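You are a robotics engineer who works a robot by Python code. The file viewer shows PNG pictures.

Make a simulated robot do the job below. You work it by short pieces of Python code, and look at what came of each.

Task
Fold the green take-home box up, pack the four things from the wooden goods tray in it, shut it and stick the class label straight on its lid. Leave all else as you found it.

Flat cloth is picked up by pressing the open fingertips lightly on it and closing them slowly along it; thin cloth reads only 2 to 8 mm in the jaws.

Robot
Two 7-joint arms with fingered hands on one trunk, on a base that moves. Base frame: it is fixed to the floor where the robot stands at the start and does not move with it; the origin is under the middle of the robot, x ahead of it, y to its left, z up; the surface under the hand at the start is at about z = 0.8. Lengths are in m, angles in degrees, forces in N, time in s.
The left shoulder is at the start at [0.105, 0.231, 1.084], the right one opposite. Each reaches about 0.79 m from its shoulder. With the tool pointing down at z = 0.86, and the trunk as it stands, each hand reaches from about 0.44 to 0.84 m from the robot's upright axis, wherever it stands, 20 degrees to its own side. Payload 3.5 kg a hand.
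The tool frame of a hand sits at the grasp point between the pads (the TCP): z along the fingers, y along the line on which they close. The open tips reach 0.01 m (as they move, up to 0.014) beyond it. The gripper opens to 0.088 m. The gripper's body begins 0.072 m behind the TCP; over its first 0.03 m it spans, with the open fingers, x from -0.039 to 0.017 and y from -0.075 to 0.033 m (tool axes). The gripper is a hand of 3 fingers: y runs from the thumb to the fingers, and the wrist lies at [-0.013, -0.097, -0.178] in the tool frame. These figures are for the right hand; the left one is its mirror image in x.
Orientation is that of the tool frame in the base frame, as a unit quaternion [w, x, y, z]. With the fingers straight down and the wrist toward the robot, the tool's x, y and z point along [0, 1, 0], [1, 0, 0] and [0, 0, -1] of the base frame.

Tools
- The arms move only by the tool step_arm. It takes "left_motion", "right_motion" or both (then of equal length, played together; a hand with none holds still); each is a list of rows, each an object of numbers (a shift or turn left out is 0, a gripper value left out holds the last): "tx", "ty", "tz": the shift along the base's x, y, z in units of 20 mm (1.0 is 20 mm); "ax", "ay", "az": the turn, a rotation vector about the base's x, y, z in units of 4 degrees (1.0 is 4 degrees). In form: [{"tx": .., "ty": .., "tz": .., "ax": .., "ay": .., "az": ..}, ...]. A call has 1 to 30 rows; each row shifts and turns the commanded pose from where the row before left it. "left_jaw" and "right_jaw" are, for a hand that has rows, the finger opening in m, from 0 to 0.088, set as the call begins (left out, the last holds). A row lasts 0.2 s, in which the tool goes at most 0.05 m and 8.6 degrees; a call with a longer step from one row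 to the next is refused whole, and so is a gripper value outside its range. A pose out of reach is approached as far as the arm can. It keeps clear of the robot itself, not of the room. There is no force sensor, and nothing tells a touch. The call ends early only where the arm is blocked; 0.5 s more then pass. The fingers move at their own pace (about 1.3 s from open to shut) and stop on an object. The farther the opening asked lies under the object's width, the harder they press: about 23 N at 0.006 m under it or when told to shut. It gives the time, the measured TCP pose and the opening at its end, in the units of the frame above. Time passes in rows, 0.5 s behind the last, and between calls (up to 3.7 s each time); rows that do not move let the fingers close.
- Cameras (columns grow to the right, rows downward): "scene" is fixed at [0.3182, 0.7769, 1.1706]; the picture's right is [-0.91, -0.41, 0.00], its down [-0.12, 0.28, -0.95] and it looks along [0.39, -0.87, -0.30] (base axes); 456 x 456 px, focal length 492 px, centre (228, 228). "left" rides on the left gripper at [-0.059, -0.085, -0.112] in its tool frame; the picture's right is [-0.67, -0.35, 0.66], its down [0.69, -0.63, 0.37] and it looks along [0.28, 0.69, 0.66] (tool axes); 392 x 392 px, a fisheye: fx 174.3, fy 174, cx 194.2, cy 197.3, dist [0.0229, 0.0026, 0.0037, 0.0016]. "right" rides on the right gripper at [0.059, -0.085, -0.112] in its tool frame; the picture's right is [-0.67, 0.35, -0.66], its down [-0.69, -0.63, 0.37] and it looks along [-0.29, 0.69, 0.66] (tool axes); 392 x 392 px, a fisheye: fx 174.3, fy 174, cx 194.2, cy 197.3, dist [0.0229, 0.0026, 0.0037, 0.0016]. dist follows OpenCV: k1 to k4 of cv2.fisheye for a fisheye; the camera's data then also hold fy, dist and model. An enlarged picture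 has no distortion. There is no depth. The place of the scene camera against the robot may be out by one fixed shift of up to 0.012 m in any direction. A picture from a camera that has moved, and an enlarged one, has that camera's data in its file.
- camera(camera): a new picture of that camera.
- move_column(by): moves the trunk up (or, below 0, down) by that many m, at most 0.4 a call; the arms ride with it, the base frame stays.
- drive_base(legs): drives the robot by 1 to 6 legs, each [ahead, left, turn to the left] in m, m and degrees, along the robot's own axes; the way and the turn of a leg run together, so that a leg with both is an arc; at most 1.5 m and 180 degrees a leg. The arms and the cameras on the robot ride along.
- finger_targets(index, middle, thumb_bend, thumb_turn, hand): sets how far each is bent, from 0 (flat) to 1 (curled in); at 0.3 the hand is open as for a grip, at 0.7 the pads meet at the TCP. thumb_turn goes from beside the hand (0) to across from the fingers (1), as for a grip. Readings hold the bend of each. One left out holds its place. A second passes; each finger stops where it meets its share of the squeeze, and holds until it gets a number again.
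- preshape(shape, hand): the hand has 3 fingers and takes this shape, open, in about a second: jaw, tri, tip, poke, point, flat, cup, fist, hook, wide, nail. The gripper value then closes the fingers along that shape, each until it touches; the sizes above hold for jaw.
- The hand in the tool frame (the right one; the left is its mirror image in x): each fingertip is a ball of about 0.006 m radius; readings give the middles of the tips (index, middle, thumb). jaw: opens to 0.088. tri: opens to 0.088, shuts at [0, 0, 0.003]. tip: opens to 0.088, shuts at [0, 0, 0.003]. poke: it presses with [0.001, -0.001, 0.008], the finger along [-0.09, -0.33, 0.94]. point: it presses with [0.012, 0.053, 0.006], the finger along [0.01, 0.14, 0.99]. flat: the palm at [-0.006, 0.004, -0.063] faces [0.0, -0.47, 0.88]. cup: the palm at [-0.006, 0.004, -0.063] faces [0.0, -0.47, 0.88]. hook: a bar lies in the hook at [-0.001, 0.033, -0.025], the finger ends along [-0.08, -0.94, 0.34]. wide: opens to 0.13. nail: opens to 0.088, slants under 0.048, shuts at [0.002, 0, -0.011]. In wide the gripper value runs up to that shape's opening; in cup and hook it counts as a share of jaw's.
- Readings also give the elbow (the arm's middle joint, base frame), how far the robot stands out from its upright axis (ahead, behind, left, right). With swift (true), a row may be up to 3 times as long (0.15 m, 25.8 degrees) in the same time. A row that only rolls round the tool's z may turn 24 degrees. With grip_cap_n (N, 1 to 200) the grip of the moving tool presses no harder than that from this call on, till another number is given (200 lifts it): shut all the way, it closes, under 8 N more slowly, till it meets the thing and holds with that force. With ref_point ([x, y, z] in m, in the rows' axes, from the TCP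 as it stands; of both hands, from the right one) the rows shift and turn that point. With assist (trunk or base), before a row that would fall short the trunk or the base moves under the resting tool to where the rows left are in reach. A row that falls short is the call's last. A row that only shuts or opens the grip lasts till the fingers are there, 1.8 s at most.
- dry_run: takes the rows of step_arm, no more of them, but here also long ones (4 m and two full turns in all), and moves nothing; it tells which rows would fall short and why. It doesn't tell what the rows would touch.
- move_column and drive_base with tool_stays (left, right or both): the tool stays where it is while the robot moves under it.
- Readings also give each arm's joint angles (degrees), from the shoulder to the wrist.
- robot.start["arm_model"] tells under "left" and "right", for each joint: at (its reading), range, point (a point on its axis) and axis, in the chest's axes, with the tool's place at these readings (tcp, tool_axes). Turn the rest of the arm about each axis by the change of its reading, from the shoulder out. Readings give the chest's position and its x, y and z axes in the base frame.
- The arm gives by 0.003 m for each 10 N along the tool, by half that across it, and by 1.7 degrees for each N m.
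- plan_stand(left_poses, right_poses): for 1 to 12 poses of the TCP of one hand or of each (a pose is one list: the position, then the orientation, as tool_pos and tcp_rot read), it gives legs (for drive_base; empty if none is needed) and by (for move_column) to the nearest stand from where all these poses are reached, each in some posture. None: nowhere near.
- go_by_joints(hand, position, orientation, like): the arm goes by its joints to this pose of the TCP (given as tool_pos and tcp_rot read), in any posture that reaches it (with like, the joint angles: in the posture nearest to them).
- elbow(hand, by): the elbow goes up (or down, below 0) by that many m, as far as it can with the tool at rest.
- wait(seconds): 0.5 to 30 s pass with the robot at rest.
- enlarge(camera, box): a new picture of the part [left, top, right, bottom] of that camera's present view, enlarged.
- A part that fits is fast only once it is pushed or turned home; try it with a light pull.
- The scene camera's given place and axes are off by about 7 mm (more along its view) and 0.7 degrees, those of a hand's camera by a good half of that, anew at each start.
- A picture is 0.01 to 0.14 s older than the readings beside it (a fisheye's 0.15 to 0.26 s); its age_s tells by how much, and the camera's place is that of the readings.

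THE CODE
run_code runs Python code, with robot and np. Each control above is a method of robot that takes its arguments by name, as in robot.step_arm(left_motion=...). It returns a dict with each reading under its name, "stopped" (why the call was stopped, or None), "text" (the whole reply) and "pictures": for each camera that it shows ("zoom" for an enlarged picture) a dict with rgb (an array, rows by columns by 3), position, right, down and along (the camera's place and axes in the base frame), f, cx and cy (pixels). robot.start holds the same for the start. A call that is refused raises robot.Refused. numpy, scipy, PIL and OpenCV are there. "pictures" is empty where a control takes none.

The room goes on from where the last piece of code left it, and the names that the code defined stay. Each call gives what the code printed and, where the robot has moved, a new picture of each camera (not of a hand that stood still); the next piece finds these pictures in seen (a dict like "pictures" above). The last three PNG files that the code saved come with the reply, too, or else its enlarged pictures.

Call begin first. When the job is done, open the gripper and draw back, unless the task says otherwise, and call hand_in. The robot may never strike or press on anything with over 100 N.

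Request:
begin()

```text
The code runs in /workdir/runs/start0.
time: 0.0
left_tool_pos: [0.5353, -0.02, 1.1777]
left_tcp_rot: [0.0, 0.707, 0.707, 0.0]
left_opening: 0.0879
left_shape: jaw
left_bend: [0.3, 0.3, 0.3, 0.97]
left_fingertips: [[-0.0047, 0.0495, 0.0022], [0.0097, 0.05, 0.003], [0.0005, -0.0501, 0.001]]
left_joint angles: [125.9, 34.5, -54.6, 79.3, 124.6, -135.8, 118.7]
left_elbow: [0.3748, 0.236, 1.2217]
right_tool_pos: [0.4189, -0.3741, 1.0856]
right_tcp_rot: [-0.001, 0.707, 0.707, 0.0]
right_opening: 0.0874
right_shape: jaw
right_bend: [0.3, 0.3, 0.3, 0.97]
right_fingertips: [[0.0053, 0.0493, 0.0025], [-0.0089, 0.0499, 0.0027], [0.0006, -0.0493, 0.0014]]
right_joint angles: [4.1, 98.9, 48.8, 119.9, 129.5, -107.6, 71.6]
right_elbow: [0.1186, -0.5334, 1.1198]
trunk travel left (down, up): [-0.15, 0.305]
robot x, y, heading: [-0.0009, 0.0008, 0.3]
stands out: [0.599, 0.234, 0.308, 0.604]
chest position: [0.047, -0.0011, 1.0661]
chest axes: [[0.9695, 0.0004, -0.2452], [0.0, 1.0, 0.0016], [0.2452, -0.0015, 0.9695]]
at 0 s; pictures: scene, right, left
```

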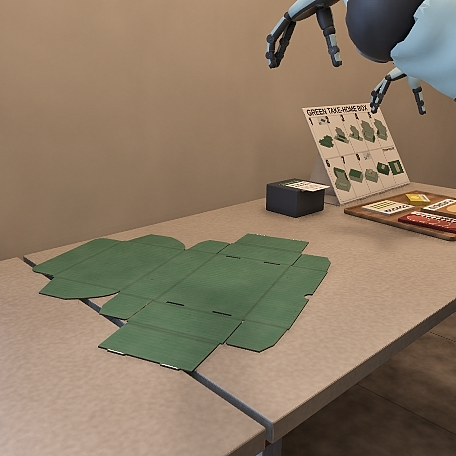

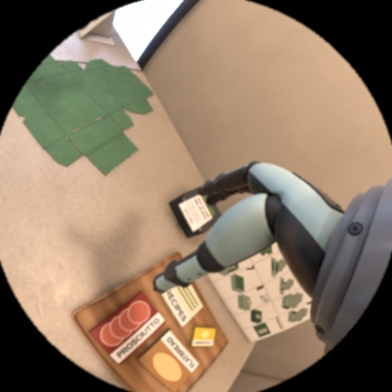

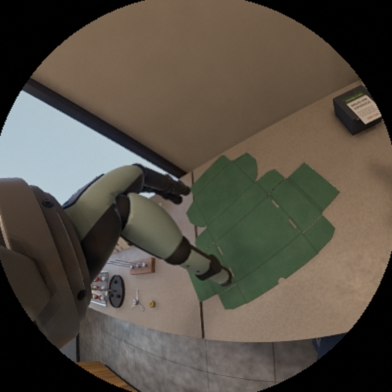

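```python
from PIL import Image
import cv2, json
print(robot.start.keys())
print(json.dumps(robot.start['arm_model'],default=str)[:3000])
for k,p in robot.start['pictures'].items():
    print(k,{a:b for a,b in p.items() if a!='rgb'})
r=robot.enlarge(camera='scene',box=[295,95,420,220])
print(r['text'])
z=r['pictures']['zoom']; print(z['rgb'].shape)
Image.fromarray(z['rgb']).save('a.png')
r=robot.enlarge(camera='scene',box=[10,150,340,400])
Image.fromarray(r['pictures']['zoom']['rgb']).save('b.png')
r=robot.enlarge(camera='right',box=[190,225,330,365])
Image.fromarray(r['pictures']['zoom']['rgb']).save('c.png')
```

```text
dict_keys(['stopped', 'text', 'time', 'left_tool_pos', 'left_tcp_rot', 'left_opening', 'left_shape', 'left_bend', 'left_fingertips', 'left_joint angles', 'left_elbow', 'right_tool_pos', 'right_tcp_rot', 'right_opening', 'right_shape', 'right_bend', 'right_fingertips', 'right_joint angles', 'right_elbow', 'trunk travel left (down, up)', 'robot x, y, heading', 'stands out', 'chest position', 'chest axes', 'pictures', 'arm_model'])
{"left": {"at": [125.9, 34.49, -54.61, 79.3, 124.57, -135.79, 118.67], "range": [[-66.0, 170.0], [-23.0, 147.0], [-147.0, 147.0], [2.0, 144.0], [-164.0, 164.0], [-164.0, 164.0], [-172.0, 172.0]], "point": [[0.0361, 0.1747, 0.0003], [0.0522, 0.2328, 0.0304], [0.1219, 0.2435, 0.0869], [0.2802, 0.242, 0.2289], [0.303, 0.1694, 0.2873], [0.3032, -0.0028, 0.3776], [0.3461, -0.0029, 0.3433]], "axis": [[0.0007, -0.9558, -0.2941], [-0.5891, -0.238, 0.7722], [-0.7713, -0.1193, -0.6252], [0.6198, -0.3643, -0.6951], [-0.0009, 0.8854, -0.4648], [-0.8645, 0.416, -0.282], [-0.781, 0.0026, 0.6245]], "slides": [false, false, false, false, false, false, false], "tcp": [0.4411, -0.016, 0.2294], "tool_axes": [[0.0014, 1.0, -0.0024], [0.9688, -0.0008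, 0.2479], [0.2479, -0.0027, -0.9688]]}, "right": {"at": [4.15, 98.9, 48.75, 119.86, 129.46, -107.62, 71.56], "range": [[-66.0, 170.0], [-23.0, 147.0], [-147.0, 147.0], [2.0, 144.0], [-164.0, 164.0], [-164.0, 164.0], [-172.0, 172.0]], "point": [[0.036, -0.1714, 0.0008], [0.0374, -0.2387, 0.0009], [0.0383, -0.3279, 0.0151], [0.0576, -0.5323, 0.0709], [0.1138, -0.4998, 0.1416], [0.2142, -0.3822, 0.2593], [0.2571, -0.3823, 0.2249]], "axis": [[-0.0014, -0.9549, 0.297], [-0.9971, -0.0211, -0.0726], [0.0095, -0.9876, 0.1567], [-0.7991, 0.0867, 0.5949], [0.5166, 0.6052, 0.6057], [0.9037, -0.2741, 0.3289], [0.7804, -0.002, -0.6253]], "slides": [false, false, false, false, false, false, false], "tcp": [0.352, -0.3699, 0.1109], "tool_axes": [[0.0009, 1.0, -0.002], [0.969, -0.0004, 0.2469], [0.2469, -0.0022, -0.969]]}}
scene {'position': array([0.3182, 0.7769, 1.1706]), 'right': array([-0.9143, -0.4051,  0.    ]), 'down': array([-0.1219,  0.2751, -0.9536]), 'along': array([ 0.3863, -0.8719, -0.3009]), 'f': 492.4, 'cx': 228.0, 'cy': 228.0, 'age_s': 0.082}
right {'position': array([ 0.3339, -0.313 ,  1.1974]), 'right': array([ 0.3494, -0.6711,  0.6539]), 'down': array([-0.63  , -0.6848, -0.3662]), 'along': array([ 0.6936, -0.284 , -0.6621]), 'f': 174.3, 'cx': 194.2, 'cy': 197.3, 'fy': 174.0, 'dist': array([0.0229, 0.0026, 0.0037, 0.0016]), 'model': 'fisheye', 'age_s': 0.205}
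left {'position': array([ 0.449 , -0.0788,  1.2902]), 'right': array([-0.3496, -0.6702, -0.6547]), 'down': array([-0.6286,  0.686 , -0.3666]), 'along': array([ 0.6947,  0.2833, -0.6611]), 'f': 174.3, 'cx': 194.2, 'cy': 197.3, 'fy': 174.0, 'dist': array([0.0229, 0.0026, 0.0037, 0.0016]), 'model': 'fisheye', 'age_s': 0.221}
3.65 times; it has an f, cx and cy of its own
(456, 456, 3)
at 0 s; pictures: a.png, b.png, c.png
```

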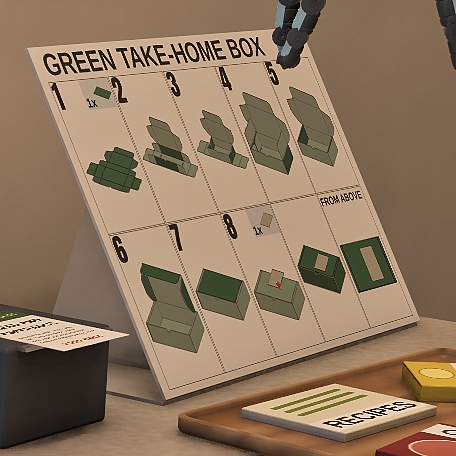

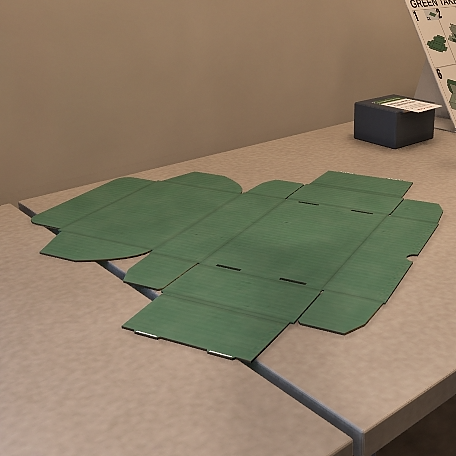

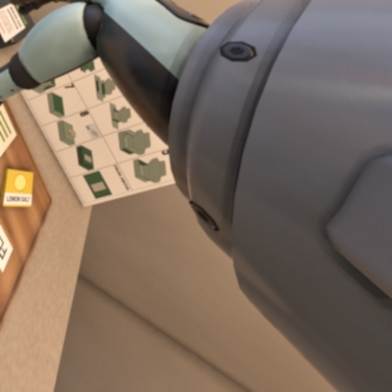

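```python
def zoom(cam,box,name,scale=2):
    r=robot.enlarge(camera=cam,box=box)
    z=r['pictures']['zoom']
    im=Image.fromarray(z['rgb']); 
    if scale!=1: im=im.resize((int(im.width*scale),int(im.height*scale)),Image.LANCZOS)
    im.save(name)
    return z
z=zoom('scene',[310,108,360,158],'a.png')
z=zoom('scene',[345,108,395,158],'b.png')
z=zoom('scene',[325,140,405,205],'c.png')
print({a:b for a,b in z.items() if a!='rgb'})
```

```text
{'position': array([0.3182, 0.7769, 1.1706]), 'right': array([-0.9143, -0.4051,  0.    ]), 'down': array([-0.1219,  0.2751, -0.9536]), 'along': array([ 0.3863, -0.8719, -0.3009]), 'f': 2806.8, 'cx': -552.9, 'cy': 544.4, 'age_s': 0.082}
at 0 s; pictures: a.png, b.png, c.png
```

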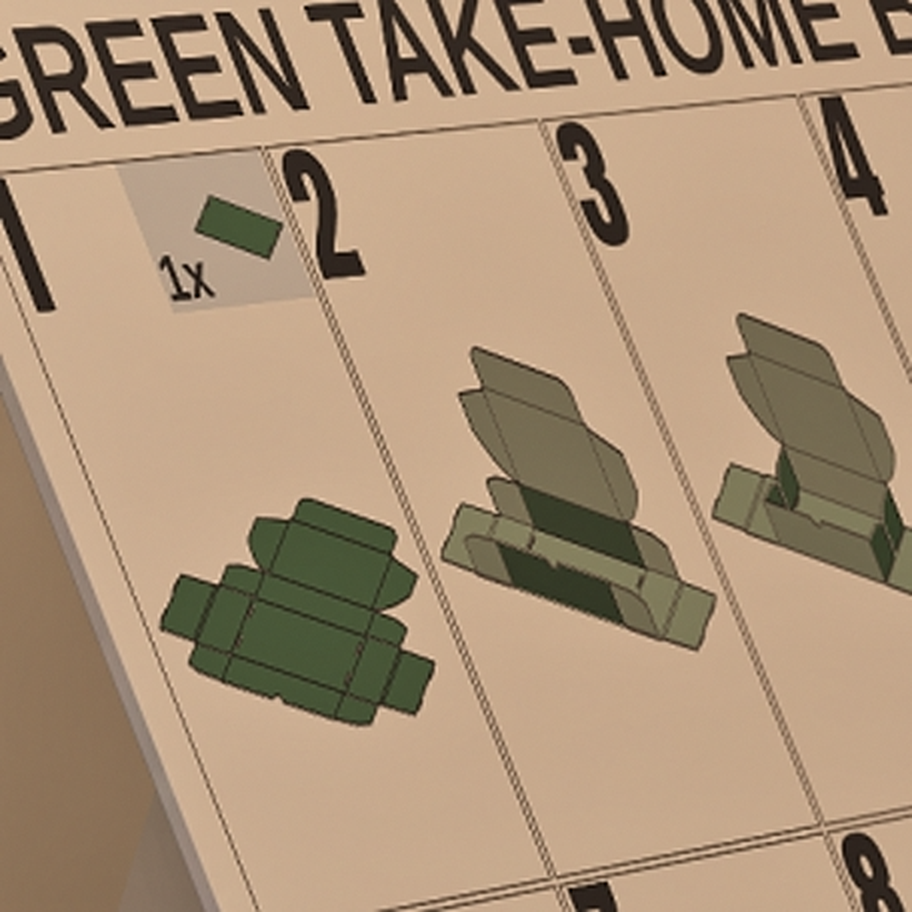

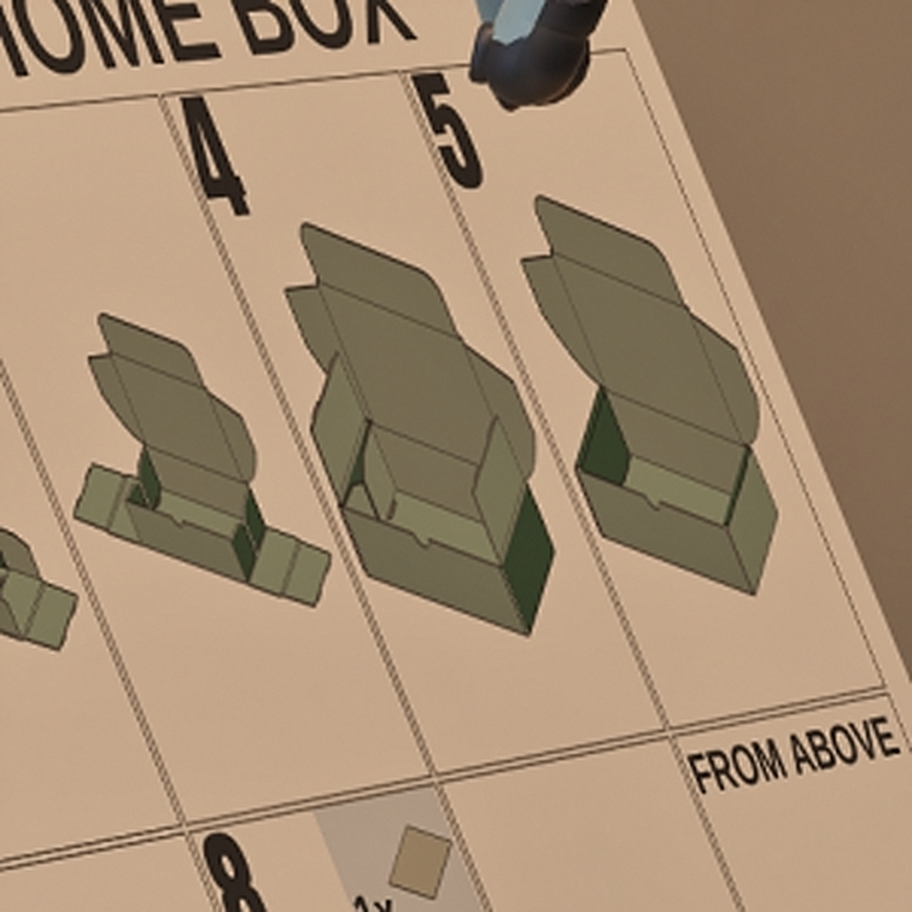

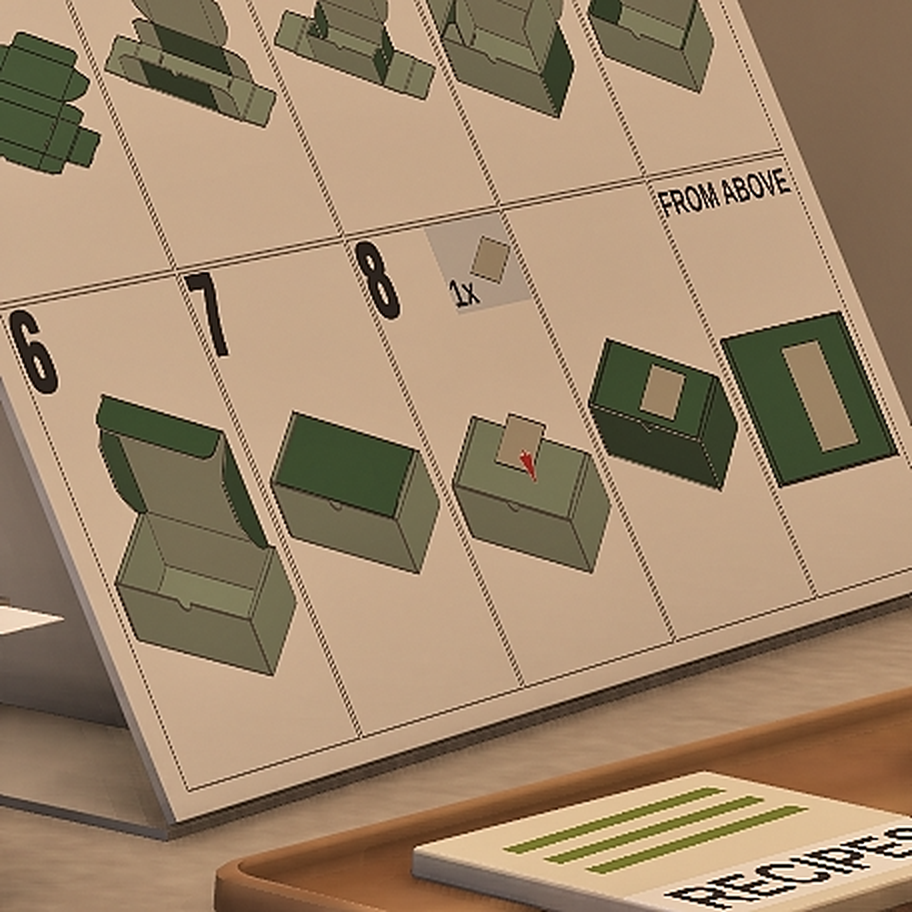

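```python
from scipy.spatial.transform import Rotation as Rot
def proj(p,P):
    P=np.asarray(P,float); d=P-np.asarray(p['position'])
    x=d@np.asarray(p['right']); y=d@np.asarray(p['down']); z=d@np.asarray(p['along'])
    if p.get('model')=='fisheye':
        r=np.hypot(x,y); th=np.arctan2(r,z); k=p['dist']
        td=th*(1+k[0]*th**2+k[1]*th**4+k[2]*th**6+k[3]*th**8)
        s=td/np.maximum(r,1e-9)
        return np.stack([p['f']*x*s+p['cx'],p['fy']*y*s+p['cy']],-1)
    zz=np.where(z>1e-3,z,np.nan)
    return np.stack([p['f']*x/zz+p['cx'],p.get('fy',p['f'])*y/zz+p['cy']],-1)
def ray(p,u,v):
    if p.get('model')=='fisheye':
        a=(u-p['cx'])/p['f']; b=(v-p['cy'])/p['fy']; td=np.hypot(a,b); th=td; k=p['dist']
        for _ in range(20): th=td/(1+k[0]*th**2+k[1]*th**4+k[2]*th**6+k[3]*th**8)
        s=np.sin(th)/max(td,1e-9); c=np.array([a*s,b*s,np.cos(th)])
    else:
        c=np.array([(u-p['cx'])/p['f'],(v-p['cy'])/p.get('fy',p['f']),1]); c/=np.linalg.norm(c)
    return c[0]*np.asarray(p['right'])+c[1]*np.asarray(p['down'])+c[2]*np.asarray(p['along'])
def onz(p,u,v,z):
    d=ray(p,u,v); o=np.asarray(p['position']); return o+d*(z-o[2])/d[2]
def tri(obs):
    A=np.zeros((3,3)); b=np.zeros(3)
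    for p,u,v in obs:
        d=ray(p,u,v); M=np.eye(3)-np.outer(d,d); A+=M; b+=M@np.asarray(p['position'])
    X=np.linalg.solve(A,b)
    return X,[float(np.linalg.norm(np.cross(ray(p,u,v),X-p['position']))) for p,u,v in obs]
def ortho(p,z,xr,yr,res=0.001,grid=0.05):
    xs=np.arange(xr[1],xr[0],-res); ys=np.arange(yr[1],yr[0],-res)
    Y,X=np.meshgrid(ys,xs); P=np.stack([X,Y,np.full_like(X,z)],-1)
    uv=np.nan_to_num(proj(p,P),nan=-10).astype(np.float32)
    im=cv2.remap(np.ascontiguousarray(p['rgb']),uv[...,0],uv[...,1],cv2.INTER_CUBIC)
    if grid:
        for x in np.arange(np.ceil(xr[0]/grid)*grid,xr[1],grid):
            r=int(round((xr[1]-x)/res)); cv2.line(im,(0,r),(12,r),(255,255,0),1); cv2.putText(im,'%.2f'%x,(14,r+4),0,0.4,(255,255,0),1)
            for y in np.arange(np.ceil(yr[0]/grid)*grid,yr[1],grid):
                c=int(round((yr[1]-y)/res)); cv2.circle(im,(c,r),1,(255,255,0),-1)
        for y in np.arange(np.ceil(yr[0]/grid)*grid,yr[1],grid):
            c=int(round((yr[1]-y)/res)); cv2.putText(im,'%.2f'%y,(c-14,12),0,0.4,(255,255,0),1)
    return im
def save(im,n,s=1):
    im=Image.fromarray(im)
    if s!=1: im=im.resize((int(im.width*s),int(im.height*s)),Image.LANCZOS)
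    im.save(n)
P0=robot.start['pictures']
save(ortho(P0['scene'],0.8,(0.25,1.05),(-0.7,0.55),0.00125),'a.png')
save(ortho(P0['left'],0.8,(0.25,1.05),(-0.7,0.55),0.00125),'b.png')
save(ortho(P0['right'],0.8,(0.25,1.05),(-0.7,0.55),0.00125),'c.png')
```

```text
at 0 s; pictures: a.png, b.png, c.png
```

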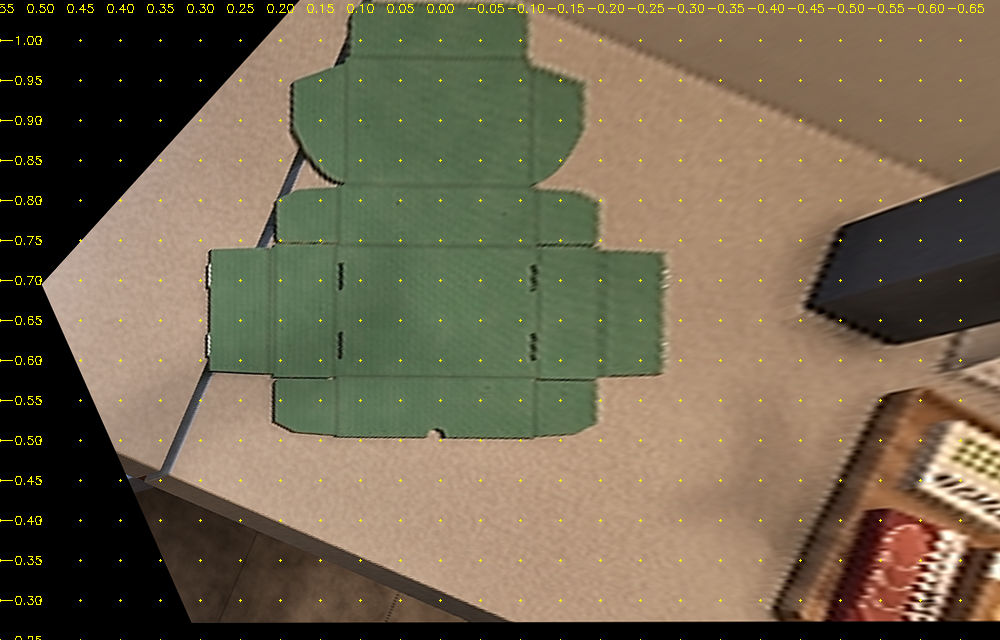

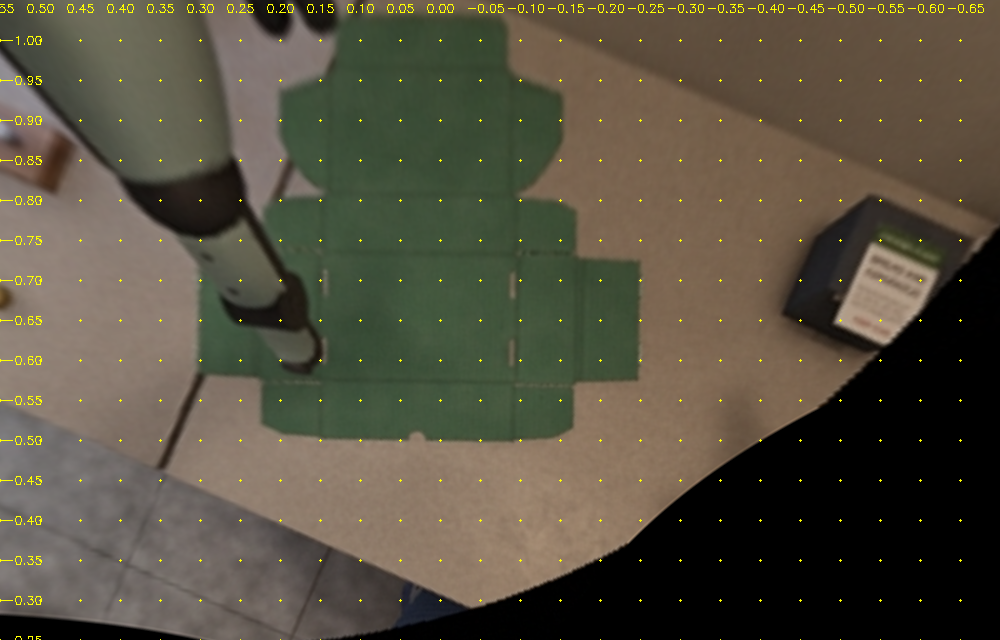

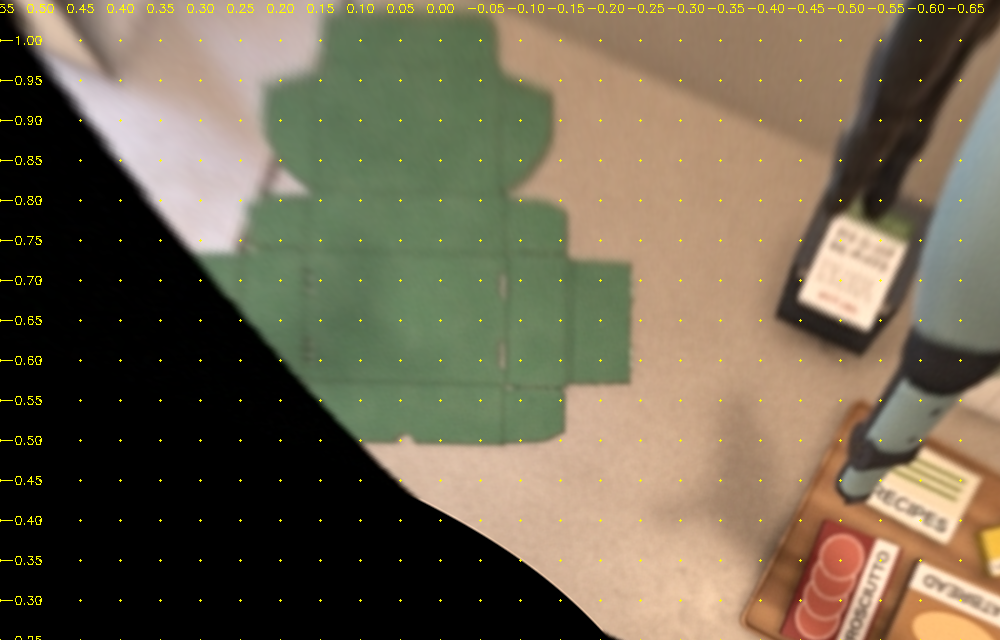

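```python
zs1=zoom('scene',[90,280,200,390],'a.png')
zs2=zoom('scene',[215,240,335,360],'b.png')
zs3=zoom('scene',[20,215,140,335],'c.png')
```

```text
at 0 s; pictures: a.png, b.png, c.png
```

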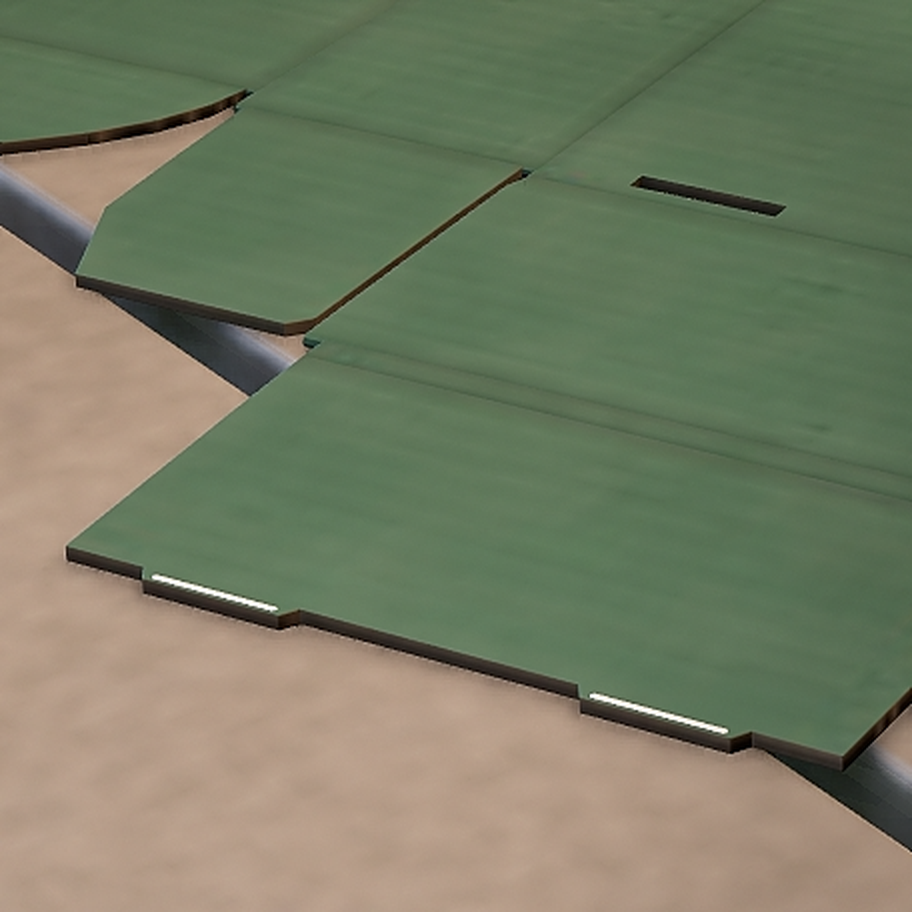

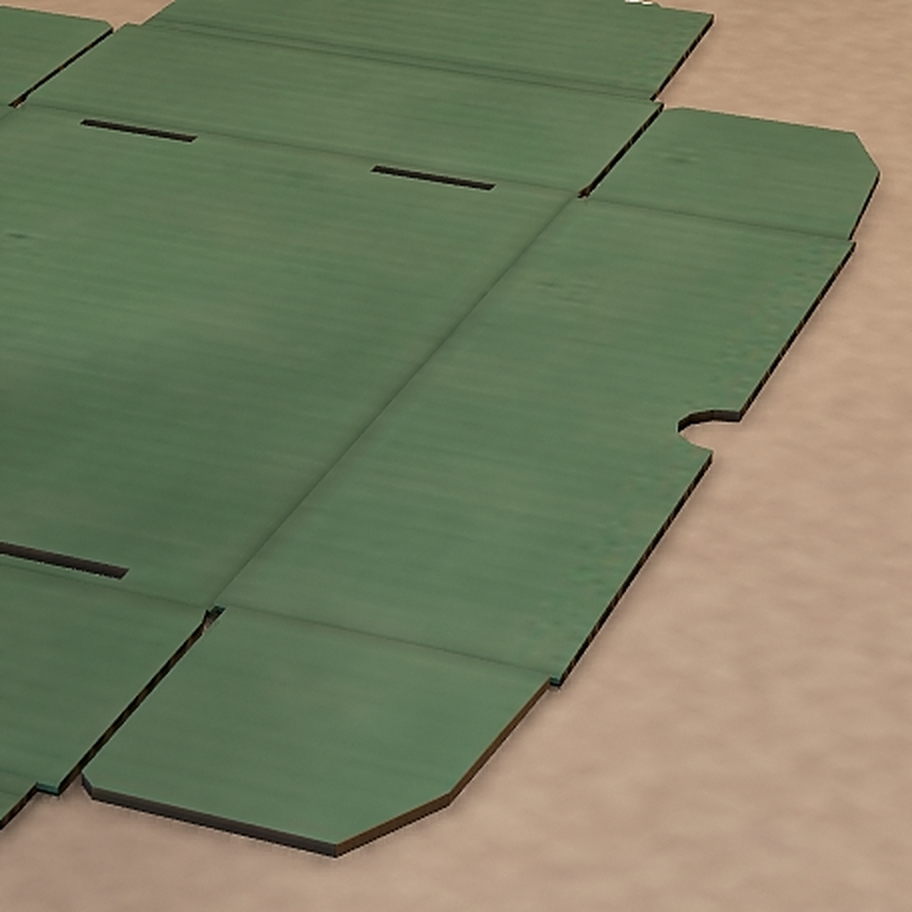

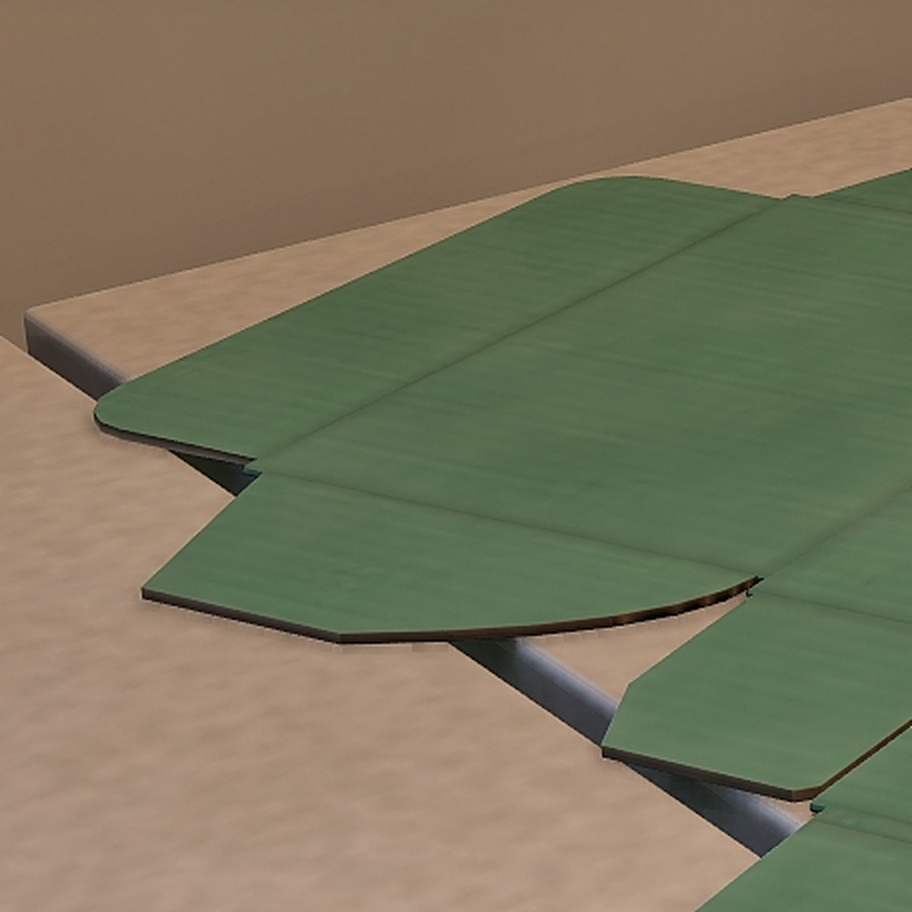

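```python
S=dict(robot.start)
def q2R(q): return Rot.from_quat([q[1],q[2],q[3],q[0]])
def R2q(R): q=R.as_quat(); return [float(q[3]),float(q[0]),float(q[1]),float(q[2])]
DOWN=Rot.from_matrix(np.array([[0,1,0],[1,0,0],[0,0,-1]]).T)
def rz(a): return Rot.from_euler('z',a,degrees=True)
def ry(a): return Rot.from_euler('y',a,degrees=True)
def rx(a): return Rot.from_euler('x',a,degrees=True)
CMD={}
def meas(h): return np.array(S[h+'_tool_pos'],float),q2R(S[h+'_tcp_rot'])
def sync(h=None):
    for k in ([h] if h else ['left','right']): CMD[k]=meas(k)
sync()
PIC={}
def upd(r):
    for k,v in r.items():
        if k!='pictures': S[k]=v
    PIC.update(r.get('pictures',{}))
    return r
def stat(h=None):
    for k in ([h] if h else ['left','right']):
        p,R=meas(k); c,Rc=CMD[k]
        print(k,'pos',np.round(p,4),'err mm',np.round((p-c)*1000,1),'rot err',np.round((R*Rc.inv()).as_rotvec(degrees=True),1),'open',S[k+'_opening'],S[k+'_shape'],'q',S[k+'_joint angles'])
def interp(a,b,n):
    (p0,R0),(p1,R1)=a,b
    rv=(R1*R0.inv()).as_rotvec()
    return [(p0+(p1-p0)*(i+1)/n,Rot.from_rotvec(rv*(i+1)/n)*R0) for i in range(n)]
def nsteps(a,b,v,w):
    return max(1,int(np.ceil(np.linalg.norm(b[0]-a[0])/v-1e-9)),int(np.ceil(np.degrees((b[1]*a[1].inv()).magnitude())/w-1e-9)))
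def torows(start,poses):
    rows=[];p0,R0=start
    for p,R in poses:
        d=(p-p0)/0.02; a=(R*R0.inv()).as_rotvec(degrees=True)/4
        rows.append(dict(tx=float(d[0]),ty=float(d[1]),tz=float(d[2]),ax=float(a[0]),ay=float(a[1]),az=float(a[2]))); p0,R0=p,R
    return rows
class Stop(Exception): pass
def play(L=None,R=None,lj=None,rj=None,**kw):
    paths={k:v for k,v in (('left',L),('right',R)) if v}
    n=max(len(v) for v in paths.values())
    for k in paths: paths[k]=paths[k]+[paths[k][-1]]*(n-len(paths[k]))
    for i in range(0,n,30):
        a=dict(kw)
        for k in paths: a[k+'_motion']=torows(CMD[k],paths[k][i:i+30])
        if i==0:
            if lj is not None: a['left_jaw']=lj
            if rj is not None: a['right_jaw']=rj
        r=upd(robot.step_arm(**a))
        for k in paths: CMD[k]=paths[k][i:i+30][-1]
        if r['stopped']:
            print('STOPPED:',r['stopped']); print(r['text']); stat()
            for k in paths: sync(k)
            raise Stop(r['stopped'])
    return r
def path(h,wps,v=0.03,w=6,start=None):
    cur=start or CMD[h]; out=[]
    for p,R in wps:
        p=cur[0] if p is None else np.array(p,float); R=cur[1] if R is None else R
        out+=interp(cur,(p,R),nsteps(cur,(p,R),v,w)); cur=(p,R)
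    return out
def go(h,p=None,R=None,v=0.03,w=6,jaw=None,**kw):
    P=path(h,[(p,R)],v,w)
    return play(L=P,lj=jaw,**kw) if h=='left' else play(R=P,rj=jaw,**kw)
def dry(h,wps,v=0.03,w=6):
    cur=CMD[h]; ps=[]
    for p,R in wps:
        p=cur[0] if p is None else np.array(p,float); R=cur[1] if R is None else R
        ps+=interp(cur,(p,R),nsteps(cur,(p,R),0.3,40)); cur=(p,R)
    r=robot.dry_run(**{h+'_motion':torows(CMD[h],ps)}); print(r['text']); return r
dry('left',[([0.55,0.2,1.0],DOWN)])
dry('right',[([0.55,-0.2,1.0],DOWN)])
r=play(L=path('left',[([0.55,0.2,1.0],DOWN)]),R=path('right',[([0.55,-0.2,1.0],DOWN)]))
print(r['text']); stat()
```

```text
every row is in reach
left fingertips at the last pose, as now bent (base frame): [[0.597, 0.197, 1.0], [0.598, 0.211, 0.999], [0.498, 0.202, 1.001]]
every row is in reach
right fingertips at the last pose, as now bent (base frame): [[0.598, -0.193, 0.999], [0.599, -0.207, 0.998], [0.499, -0.198, 1.0]]
time: 3.2
left_tool_pos: [0.5502, 0.1998, 1.0004]
left_tcp_rot: [0.0, 0.707, 0.707, -0.001]
left_opening: 0.0879
left_shape: jaw
left_bend: [0.3, 0.3, 0.3, 0.97]
left_fingertips: [[-0.0047, 0.0495, 0.0022], [0.0097, 0.05, 0.003], [0.0005, -0.0501, 0.001]]
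left_joint angles: [79.8, 65.4, -35.7, 115.5, 104.2, -119.0, 99.1]
left_elbow: [0.3276, 0.4418, 1.0642]
right_tool_pos: [0.5481, -0.1944, 1.0024]
right_tcp_rot: [-0.001, 0.707, 0.707, 0.0]
right_opening: 0.0879
right_shape: jaw
right_bend: [0.3, 0.3, 0.3, 0.97]
right_fingertips: [[0.0053, 0.0493, 0.0025], [-0.0089, 0.0499, 0.0027], [0.0006, -0.0493, 0.0014]]
right_joint angles: [-30.9, 146.1, 54.5, 107.1, 108.5, -59.8, 81.4]
right_elbow: [0.2438, -0.3976, 1.2517]
left joints allow a turn about the tool's z of: [110.0, -100.0]
right joints allow a turn about the tool's z of: [10.0, -80.0]
trunk travel left (down, up): [-0.15, 0.305]
robot x, y, heading: [-0.0009, 0.0008, 0.3]
stands out: [0.613, 0.234, 0.516, 0.475]
chest position: [0.0479, 0.0015, 1.0661]
chest axes: [[0.9691, 0.0, -0.2468], [0.0, 1.0, -0.0001], [0.2468, 0.0001, 0.9691]]
left pos [0.5502 0.1998 1.0004] err mm [ 0.2 -0.2  0.4] rot err [-0.1  0.1  0. ] open 0.0879 jaw q [79.8, 65.4, -35.7, 115.5, 104.2, -119.0, 99.1]
right pos [ 0.5481 -0.1944  1.0024] err mm [-1.9  5.6  2.4] rot err [0.1 0.1 0. ] open 0.0879 jaw q [-30.9, 146.1, 54.5, 107.1, 108.5, -59.8, 81.4]
at 3 s; pictures: scene, right, left
```

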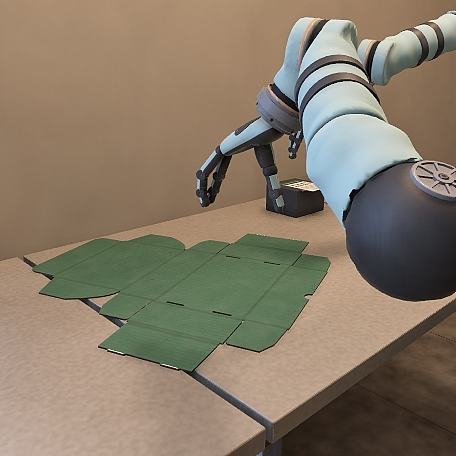

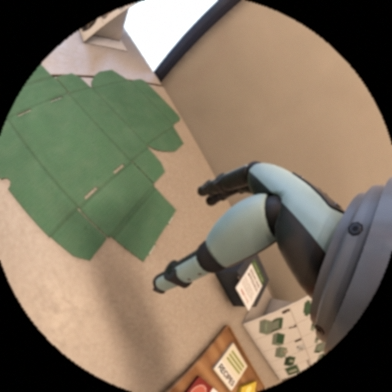

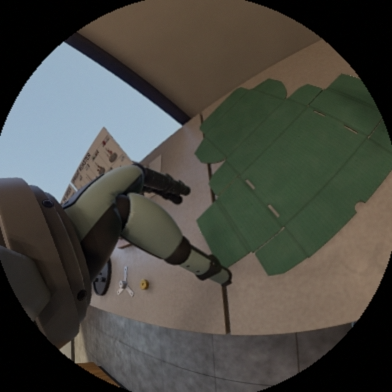

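```python
r=upd(robot.elbow(hand='right',by=-0.15)); print(r['text']); stat()
def shape(h,s):
    r=upd(robot.preshape(shape=s,hand=h)); print(h,s,r[h+'_bend'],r[h+'_fingertips'],r[h+'_opening']); return r
ims=[]
def grab(cam,box):
    z=robot.enlarge(camera=cam,box=[int(b) for b in box])['pictures']['zoom']; return z
def tile(ims,n,cols=2):
    h=max(i.shape[0] for i in ims); w=max(i.shape[1] for i in ims); rows=(len(ims)+cols-1)//cols
    o=np.zeros((rows*h,cols*w,3),np.uint8)
    for k,i in enumerate(ims): o[(k//cols)*h:(k//cols)*h+i.shape[0],(k%cols)*w:(k%cols)*w+i.shape[1]]=i
    save(o,n)
for s in ['jaw','nail','point','poke','flat','hook']:
    shape('left',s); ims.append(grab('scene',[170,90,310,230])['rgb'])
tile(ims,'a.png',3)
shape('left','nail')
```

```text
time: 4.6
left_tool_pos: [0.5505, 0.2005, 1.0014]
left_tcp_rot: [0.0, 0.707, 0.707, -0.001]
left_opening: 0.0879
left_shape: jaw
left_bend: [0.3, 0.3, 0.3, 0.97]
left_fingertips: [[-0.0047, 0.0495, 0.0022], [0.0097, 0.05, 0.003], [0.0005, -0.0501, 0.001]]
left_joint angles: [79.8, 65.4, -35.7, 115.5, 104.2, -119.0, 99.1]
left_elbow: [0.3276, 0.4418, 1.0642]
right_tool_pos: [0.5506, -0.1966, 1.0021]
right_tcp_rot: [-0.002, 0.708, 0.707, 0.0]
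right_opening: 0.0879
right_shape: jaw
right_bend: [0.3, 0.3, 0.3, 0.97]
right_fingertips: [[0.0053, 0.0493, 0.0025], [-0.0089, 0.0499, 0.0027], [0.0006, -0.0493, 0.0014]]
right_joint angles: [-65.4, 141.3, 97.1, 106.5, 101.7, -84.0, 87.6]
right_elbow: [0.2738, -0.4348, 1.1739]
right hand out of reach, approached as far as the arm can: row 1
trunk travel left (down, up): [-0.15, 0.305]
robot x, y, heading: [-0.0009, 0.0008, 0.3]
stands out: [0.614, 0.234, 0.516, 0.505]
chest position: [0.0486, 0.0008, 1.0671]
chest axes: [[0.9688, -0.0001, -0.2477], [0.0, 1.0, 0.0], [0.2477, 0.0, 0.9688]]
left pos [0.5505 0.2005 1.0014] err mm [0.5 0.5 1.4] rot err [-0.1  0.1  0. ] open 0.0879 jaw q [79.8, 65.4, -35.7, 115.5, 104.2, -119.0, 99.1]
right pos [ 0.5506 -0.1966  1.0021] err mm [0.6 3.4 2.1] rot err [ 0.2  0.2 -0.1] open 0.0879 jaw q [-65.4, 141.3, 97.1, 106.5, 101.7, -84.0, 87.6]
left jaw [0.3, 0.3, 0.3, 0.97] [[-0.0047, 0.0495, 0.0022], [0.0097, 0.05, 0.003], [0.0005, -0.0501, 0.001]] 0.0879
left nail [0.31, 0.91, 0.3, 0.97] [[0.0001, 0.048, 0.0016], [0.0081, -0.0026, -0.0373], [0.0005, -0.0501, 0.001]] 0.0859
left point [0.28, 0.98, 0.98, 0.57] [[-0.0125, 0.0538, -0.0014], [0.0082, -0.0057, -0.0462], [-0.0155, 0.0283, -0.0224]] 0.0001
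left poke [0.68, 0.9, 1.0, 0.94] [[-0.0024, 0.0047, 0.0041], [0.0079, -0.0028, -0.0347], [-0.0088, 0.0014, -0.0319]] 0.0001
left flat [0.02, 0.06, 0.75, 0.13] [[-0.0093, 0.0788, -0.0179], [0.0087, 0.0827, -0.0104], [-0.0367, 0.0462, -0.0392]] 0.0001
left hook [0.57, 0.49, 0.74, 0.16] [[-0.007, 0.0284, -0.013], [0.0089, 0.0337, -0.0058], [-0.0417, 0.0423, -0.0357]] 0.0402
left nail [0.32, 0.89, 0.32, 0.93] [[0.0, 0.047, 0.0031], [0.0083, -0.0016, -0.0351], [-0.0046, -0.0458, 0.0034]] 0.0792
at 12 s; pictures: scene, a.png
```

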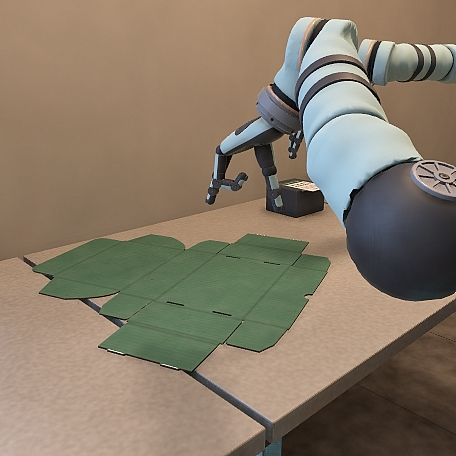

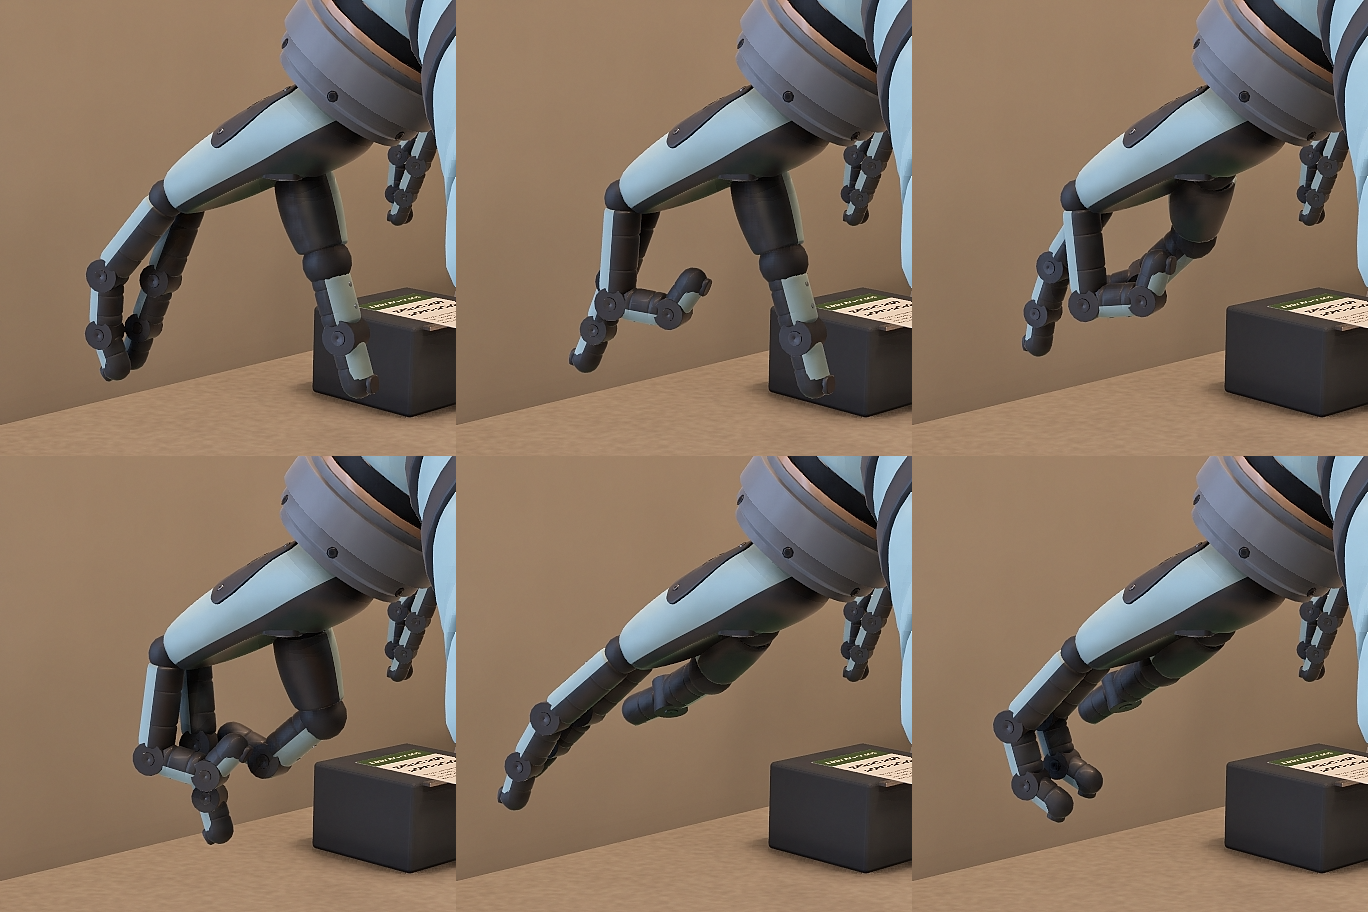

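```python
AM=robot.start['arm_model']
def chest():
    return np.array(S['chest position']),np.array(S['chest axes']).T
def fk(h,q,full=False,ch=None):
    m=AM[h]; R=np.eye(3); t=np.zeros(3); pts=[]; axs=[]
    for i in range(7):
        a=np.array(m['axis'][i]); a/=np.linalg.norm(a); p=np.array(m['point'][i])
        pts.append(R@p+t); axs.append(R@a)
        Ri=Rot.from_rotvec(a*np.radians(q[i]-m['at'][i])).as_matrix()
        t=R@(p-Ri@p)+t; R=R@Ri
    cp,cR=ch or chest()
    P=cp+cR@(R@np.array(m['tcp'])+t); RR=cR@R@np.array(m['tool_axes']).T
    if full: return P,RR,[cp+cR@p for p in pts],[cR@a for a in axs]
    return P,RR
for h in ['left','right']:
    P,RR,pts,axs=fk(h,S[h+'_joint angles'],True); print(h,np.round(P,4),np.round(RR,3).tolist(),np.round(pts,3).tolist())
from scipy.optimize import least_squares
def ik(h,p,R,q0,ch=None,wq=0.0005):
    m=AM[h]; lo=np.array(m['range'])[:,0]+1.; hi=np.array(m['range'])[:,1]-1.; Rm=R.as_matrix(); q0=np.clip(q0,lo+.01,hi-.01)
    def f(q):
        P,RR=fk(h,q,ch=ch)
        return np.r_[(P-p)*100,Rot.from_matrix(RR@Rm.T).as_rotvec()*20,(q-q0)*wq]
    s=least_squares(f,q0,bounds=(lo,hi),max_nfev=60)
    return s.x,float(np.linalg.norm(s.fun[:6]))
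def iks(h,p,R,n=12,ch=None,seed=0):
    m=AM[h]; rg=np.array(m['range']); g=np.random.default_rng(seed); out=[]
    for i in range(n):
        q,e=ik(h,np.array(p),R,g.uniform(rg[:,0],rg[:,1]),ch)
        if e<0.1:
            mar=np.min(np.minimum(q-rg[:,0],rg[:,1]-q)); el=fk(h,q,True,ch)[2][3]
            out.append((round(mar),np.round(q).tolist(),np.round(el,2).tolist()))
    return sorted(out,reverse=True)
print(fk('right',S['left_joint angles']))
for o in iks('right',[0.55,-0.2,1.0],DOWN,20): print(o)
ims=[]
for j in [0.05,0.03,0.015,0.0]:
    play(L=[CMD['left']]*4,lj=j); print(j,S['left_bend'],S['left_fingertips'],S['left_opening'])
    ims.append(grab('scene',[205,150,285,230])['rgb'])
tile(ims,'a.png',2)
```

```text
left [0.5452 0.2021 1.0034] [[0.001, 1.0, 0.001], [1.0, -0.001, -0.001], [-0.001, 0.001, -1.0]] [[0.082, 0.175, 1.057], [0.105, 0.237, 1.068], [0.165, 0.305, 1.062], [0.324, 0.445, 1.062], [0.381, 0.38, 1.103], [0.448, 0.215, 1.181], [0.481, 0.215, 1.137]]
right [ 0.5453 -0.1941  1.0053] [[0.002, 1.0, 0.001], [1.0, -0.002, -0.0], [-0.0, 0.001, -1.0]] [[0.082, -0.171, 1.058], [0.067, -0.235, 1.073], [0.122, -0.3, 1.103], [0.272, -0.433, 1.176], [0.344, -0.371, 1.185], [0.448, -0.207, 1.183], [0.481, -0.207, 1.139]]
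(array([ 0.5452284 , -0.19901706,  1.00409407]), array([[-1.14601499e-03,  9.99991879e-01,  8.90971169e-04],
       [ 9.99997968e-01,  1.12667202e-03, -2.78815745e-03],
       [-2.74958648e-03,  8.86950348e-04, -9.99990963e-01]]))
(30, [76.0, 62.0, -31.0, 114.0, 104.0, -123.0, 99.0], [0.33, -0.44, 1.04])
(29, [77.0, 63.0, -33.0, 115.0, 103.0, -122.0, 99.0], [0.33, -0.44, 1.05])
(28, [137.0, 77.0, -113.0, 116.0, -117.0, 67.0, -128.0], [0.27, -0.43, 1.24])
(28, [99.0, 76.0, -63.0, 116.0, -136.0, 95.0, -144.0], [0.3, -0.45, 1.14])
(26, [143.0, 75.0, -121.0, 115.0, -114.0, 63.0, -126.0], [0.27, -0.42, 1.25])
(1, [160.0, 64.0, -146.0, 115.0, -100.0, 43.0, -119.0], [0.25, -0.37, 1.31])
(1, [160.0, -14.0, 146.0, 115.0, -66.0, -61.0, -49.0], [0.25, -0.02, 1.25])
(1, [160.0, -14.0, 146.0, 115.0, -66.0, -61.0, -49.0], [0.25, -0.02, 1.25])
(1, [82.0, -19.0, 40.0, 115.0, 65.0, 163.0, 73.0], [0.34, -0.08, 0.95])
(1, [68.0, 41.0, -10.0, 114.0, 115.0, -163.0, 114.0], [0.35, -0.37, 0.96])
(1, [68.0, 41.0, -10.0, 114.0, 115.0, -163.0, 114.0], [0.35, -0.37, 0.96])
(1, [-32.0, 146.0, 54.0, 106.0, 108.0, -58.0, 80.0], [0.25, -0.4, 1.25])
(1, [-32.0, 146.0, 54.0, 106.0, -103.0, 58.0, -131.0], [0.25, -0.4, 1.25])
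0.05 [0.53, 0.93, 0.38, 1.0] [[0.0009, 0.0309, -0.0091], [0.0086, -0.0028, -0.0406], [-0.0015, -0.0312, -0.0098]] 0.05
0.03 [0.68, 0.93, 0.48, 1.0] [[-0.0007, 0.0202, -0.0119], [0.0086, -0.0028, -0.0406], [-0.0009, -0.0216, -0.012]] 0.0303
0.015 [0.72, 0.93, 0.5, 1.0] [[-0.0017, 0.0131, -0.0107], [0.0077, -0.0023, -0.0393], [-0.0019, -0.0136, -0.011]] 0.015
0.0 [0.76, 0.98, 0.55, 1.0] [[-0.0033, 0.0018, -0.0114], [0.0081, -0.0031, -0.0461], [-0.0017, -0.0048, -0.012]] 0.0
at 20 s; pictures: scene, left, a.png
```

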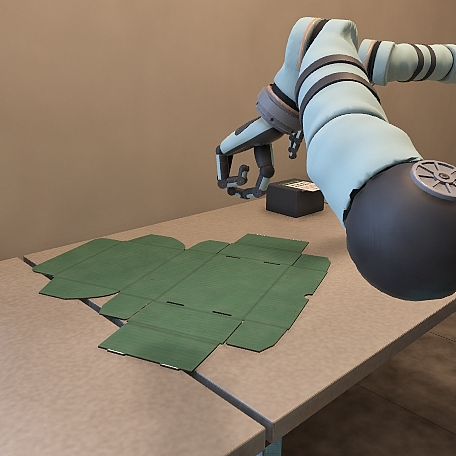

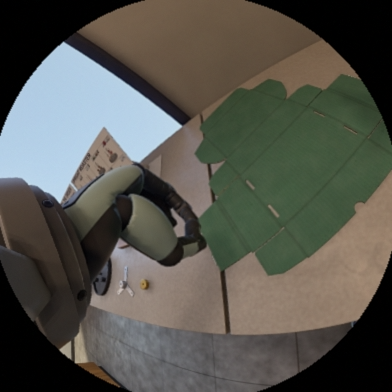

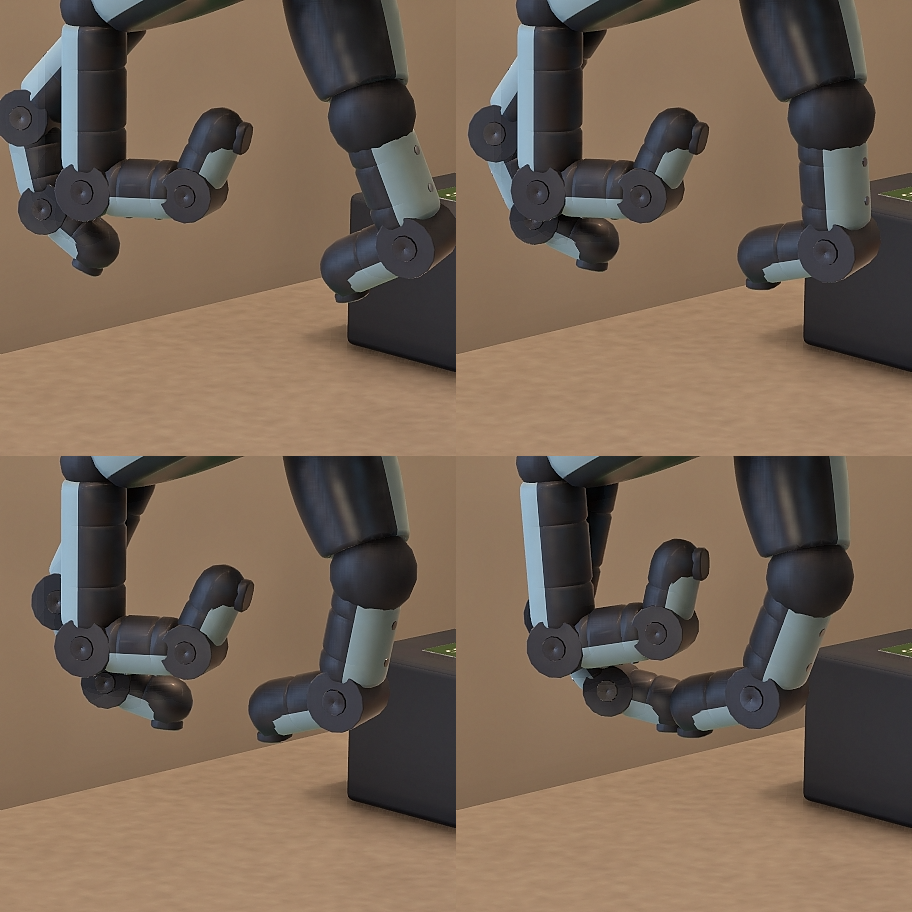

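```python
def gj(h,p,R,like=None):
    a=dict(hand=h,position=[float(x) for x in p],orientation=R2q(R))
    if like is not None: a['like']=[float(x) for x in like]
    r=upd(robot.go_by_joints(**a)); CMD[h]=(np.array(p,float),R)
    if r['stopped']: print(r['text']); sync(h); raise Stop(r['stopped'])
    return r
gj('right',[0.55,-0.2,1.05],DOWN,[77,63,-33,115,103,-122,99]); stat()
shape('left','jaw')
def cam(c):
    r=robot.camera(camera=c); PIC.update(r['pictures']); return r['pictures'][c]
def look(c,P,half,fresh=True):
    p=cam(c) if fresh else PIC[c]
    u,v=proj(p,P); W=p['rgb'].shape[1]
    u=np.clip(u,half,W-half); v=np.clip(v,half,W-half)
    return grab(c,[round(u-half),round(v-half),round(u-half)+2*half,round(v-half)+2*half])
a=look('left',[0.66,0.03,0.81],70); b=look('right',[0.66,-0.05,0.81],70)
print({k:v for k,v in a.items() if k!='rgb'})
tile([a['rgb'],b['rgb']],'a.png')
tile([ortho(a,0.811,(0.45,1.05),(-0.3,0.35),0.001),ortho(b,0.811,(0.45,1.05),(-0.3,0.35),0.001)],'b.png')
```

```text
left pos [0.5492 0.2014 1.0017] err mm [-0.8  1.4  1.7] rot err [-0.1  0.1  0. ] open 0.0 nail q [78.9, 64.9, -35.3, 115.5, 103.7, -119.2, 98.9]
right pos [ 0.5496 -0.1999  1.0498] err mm [-0.4  0.1 -0.2] rot err [0.1 0.2 0. ] open 0.0879 jaw q [87.7, 66.3, -37.3, 111.3, 111.7, -122.6, 99.8]
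left jaw [0.33, 0.36, 0.33, 0.99] [[-0.0038, 0.0454, 0.0031], [0.0083, 0.0429, 0.0044], [-0.0007, -0.0471, 0.0023]] 0.0795
{'position': array([0.4636, 0.1408, 1.1117]), 'right': array([-0.3496, -0.6697, -0.6551]), 'down': array([-0.6308,  0.6853, -0.364 ]), 'along': array([ 0.6927,  0.2859, -0.6621]), 'f': 166.7, 'cx': 34.4, 'cy': 357.3, 'age_s': 0.244}
at 28 s; pictures: scene, right, left, a.png, b.png
```

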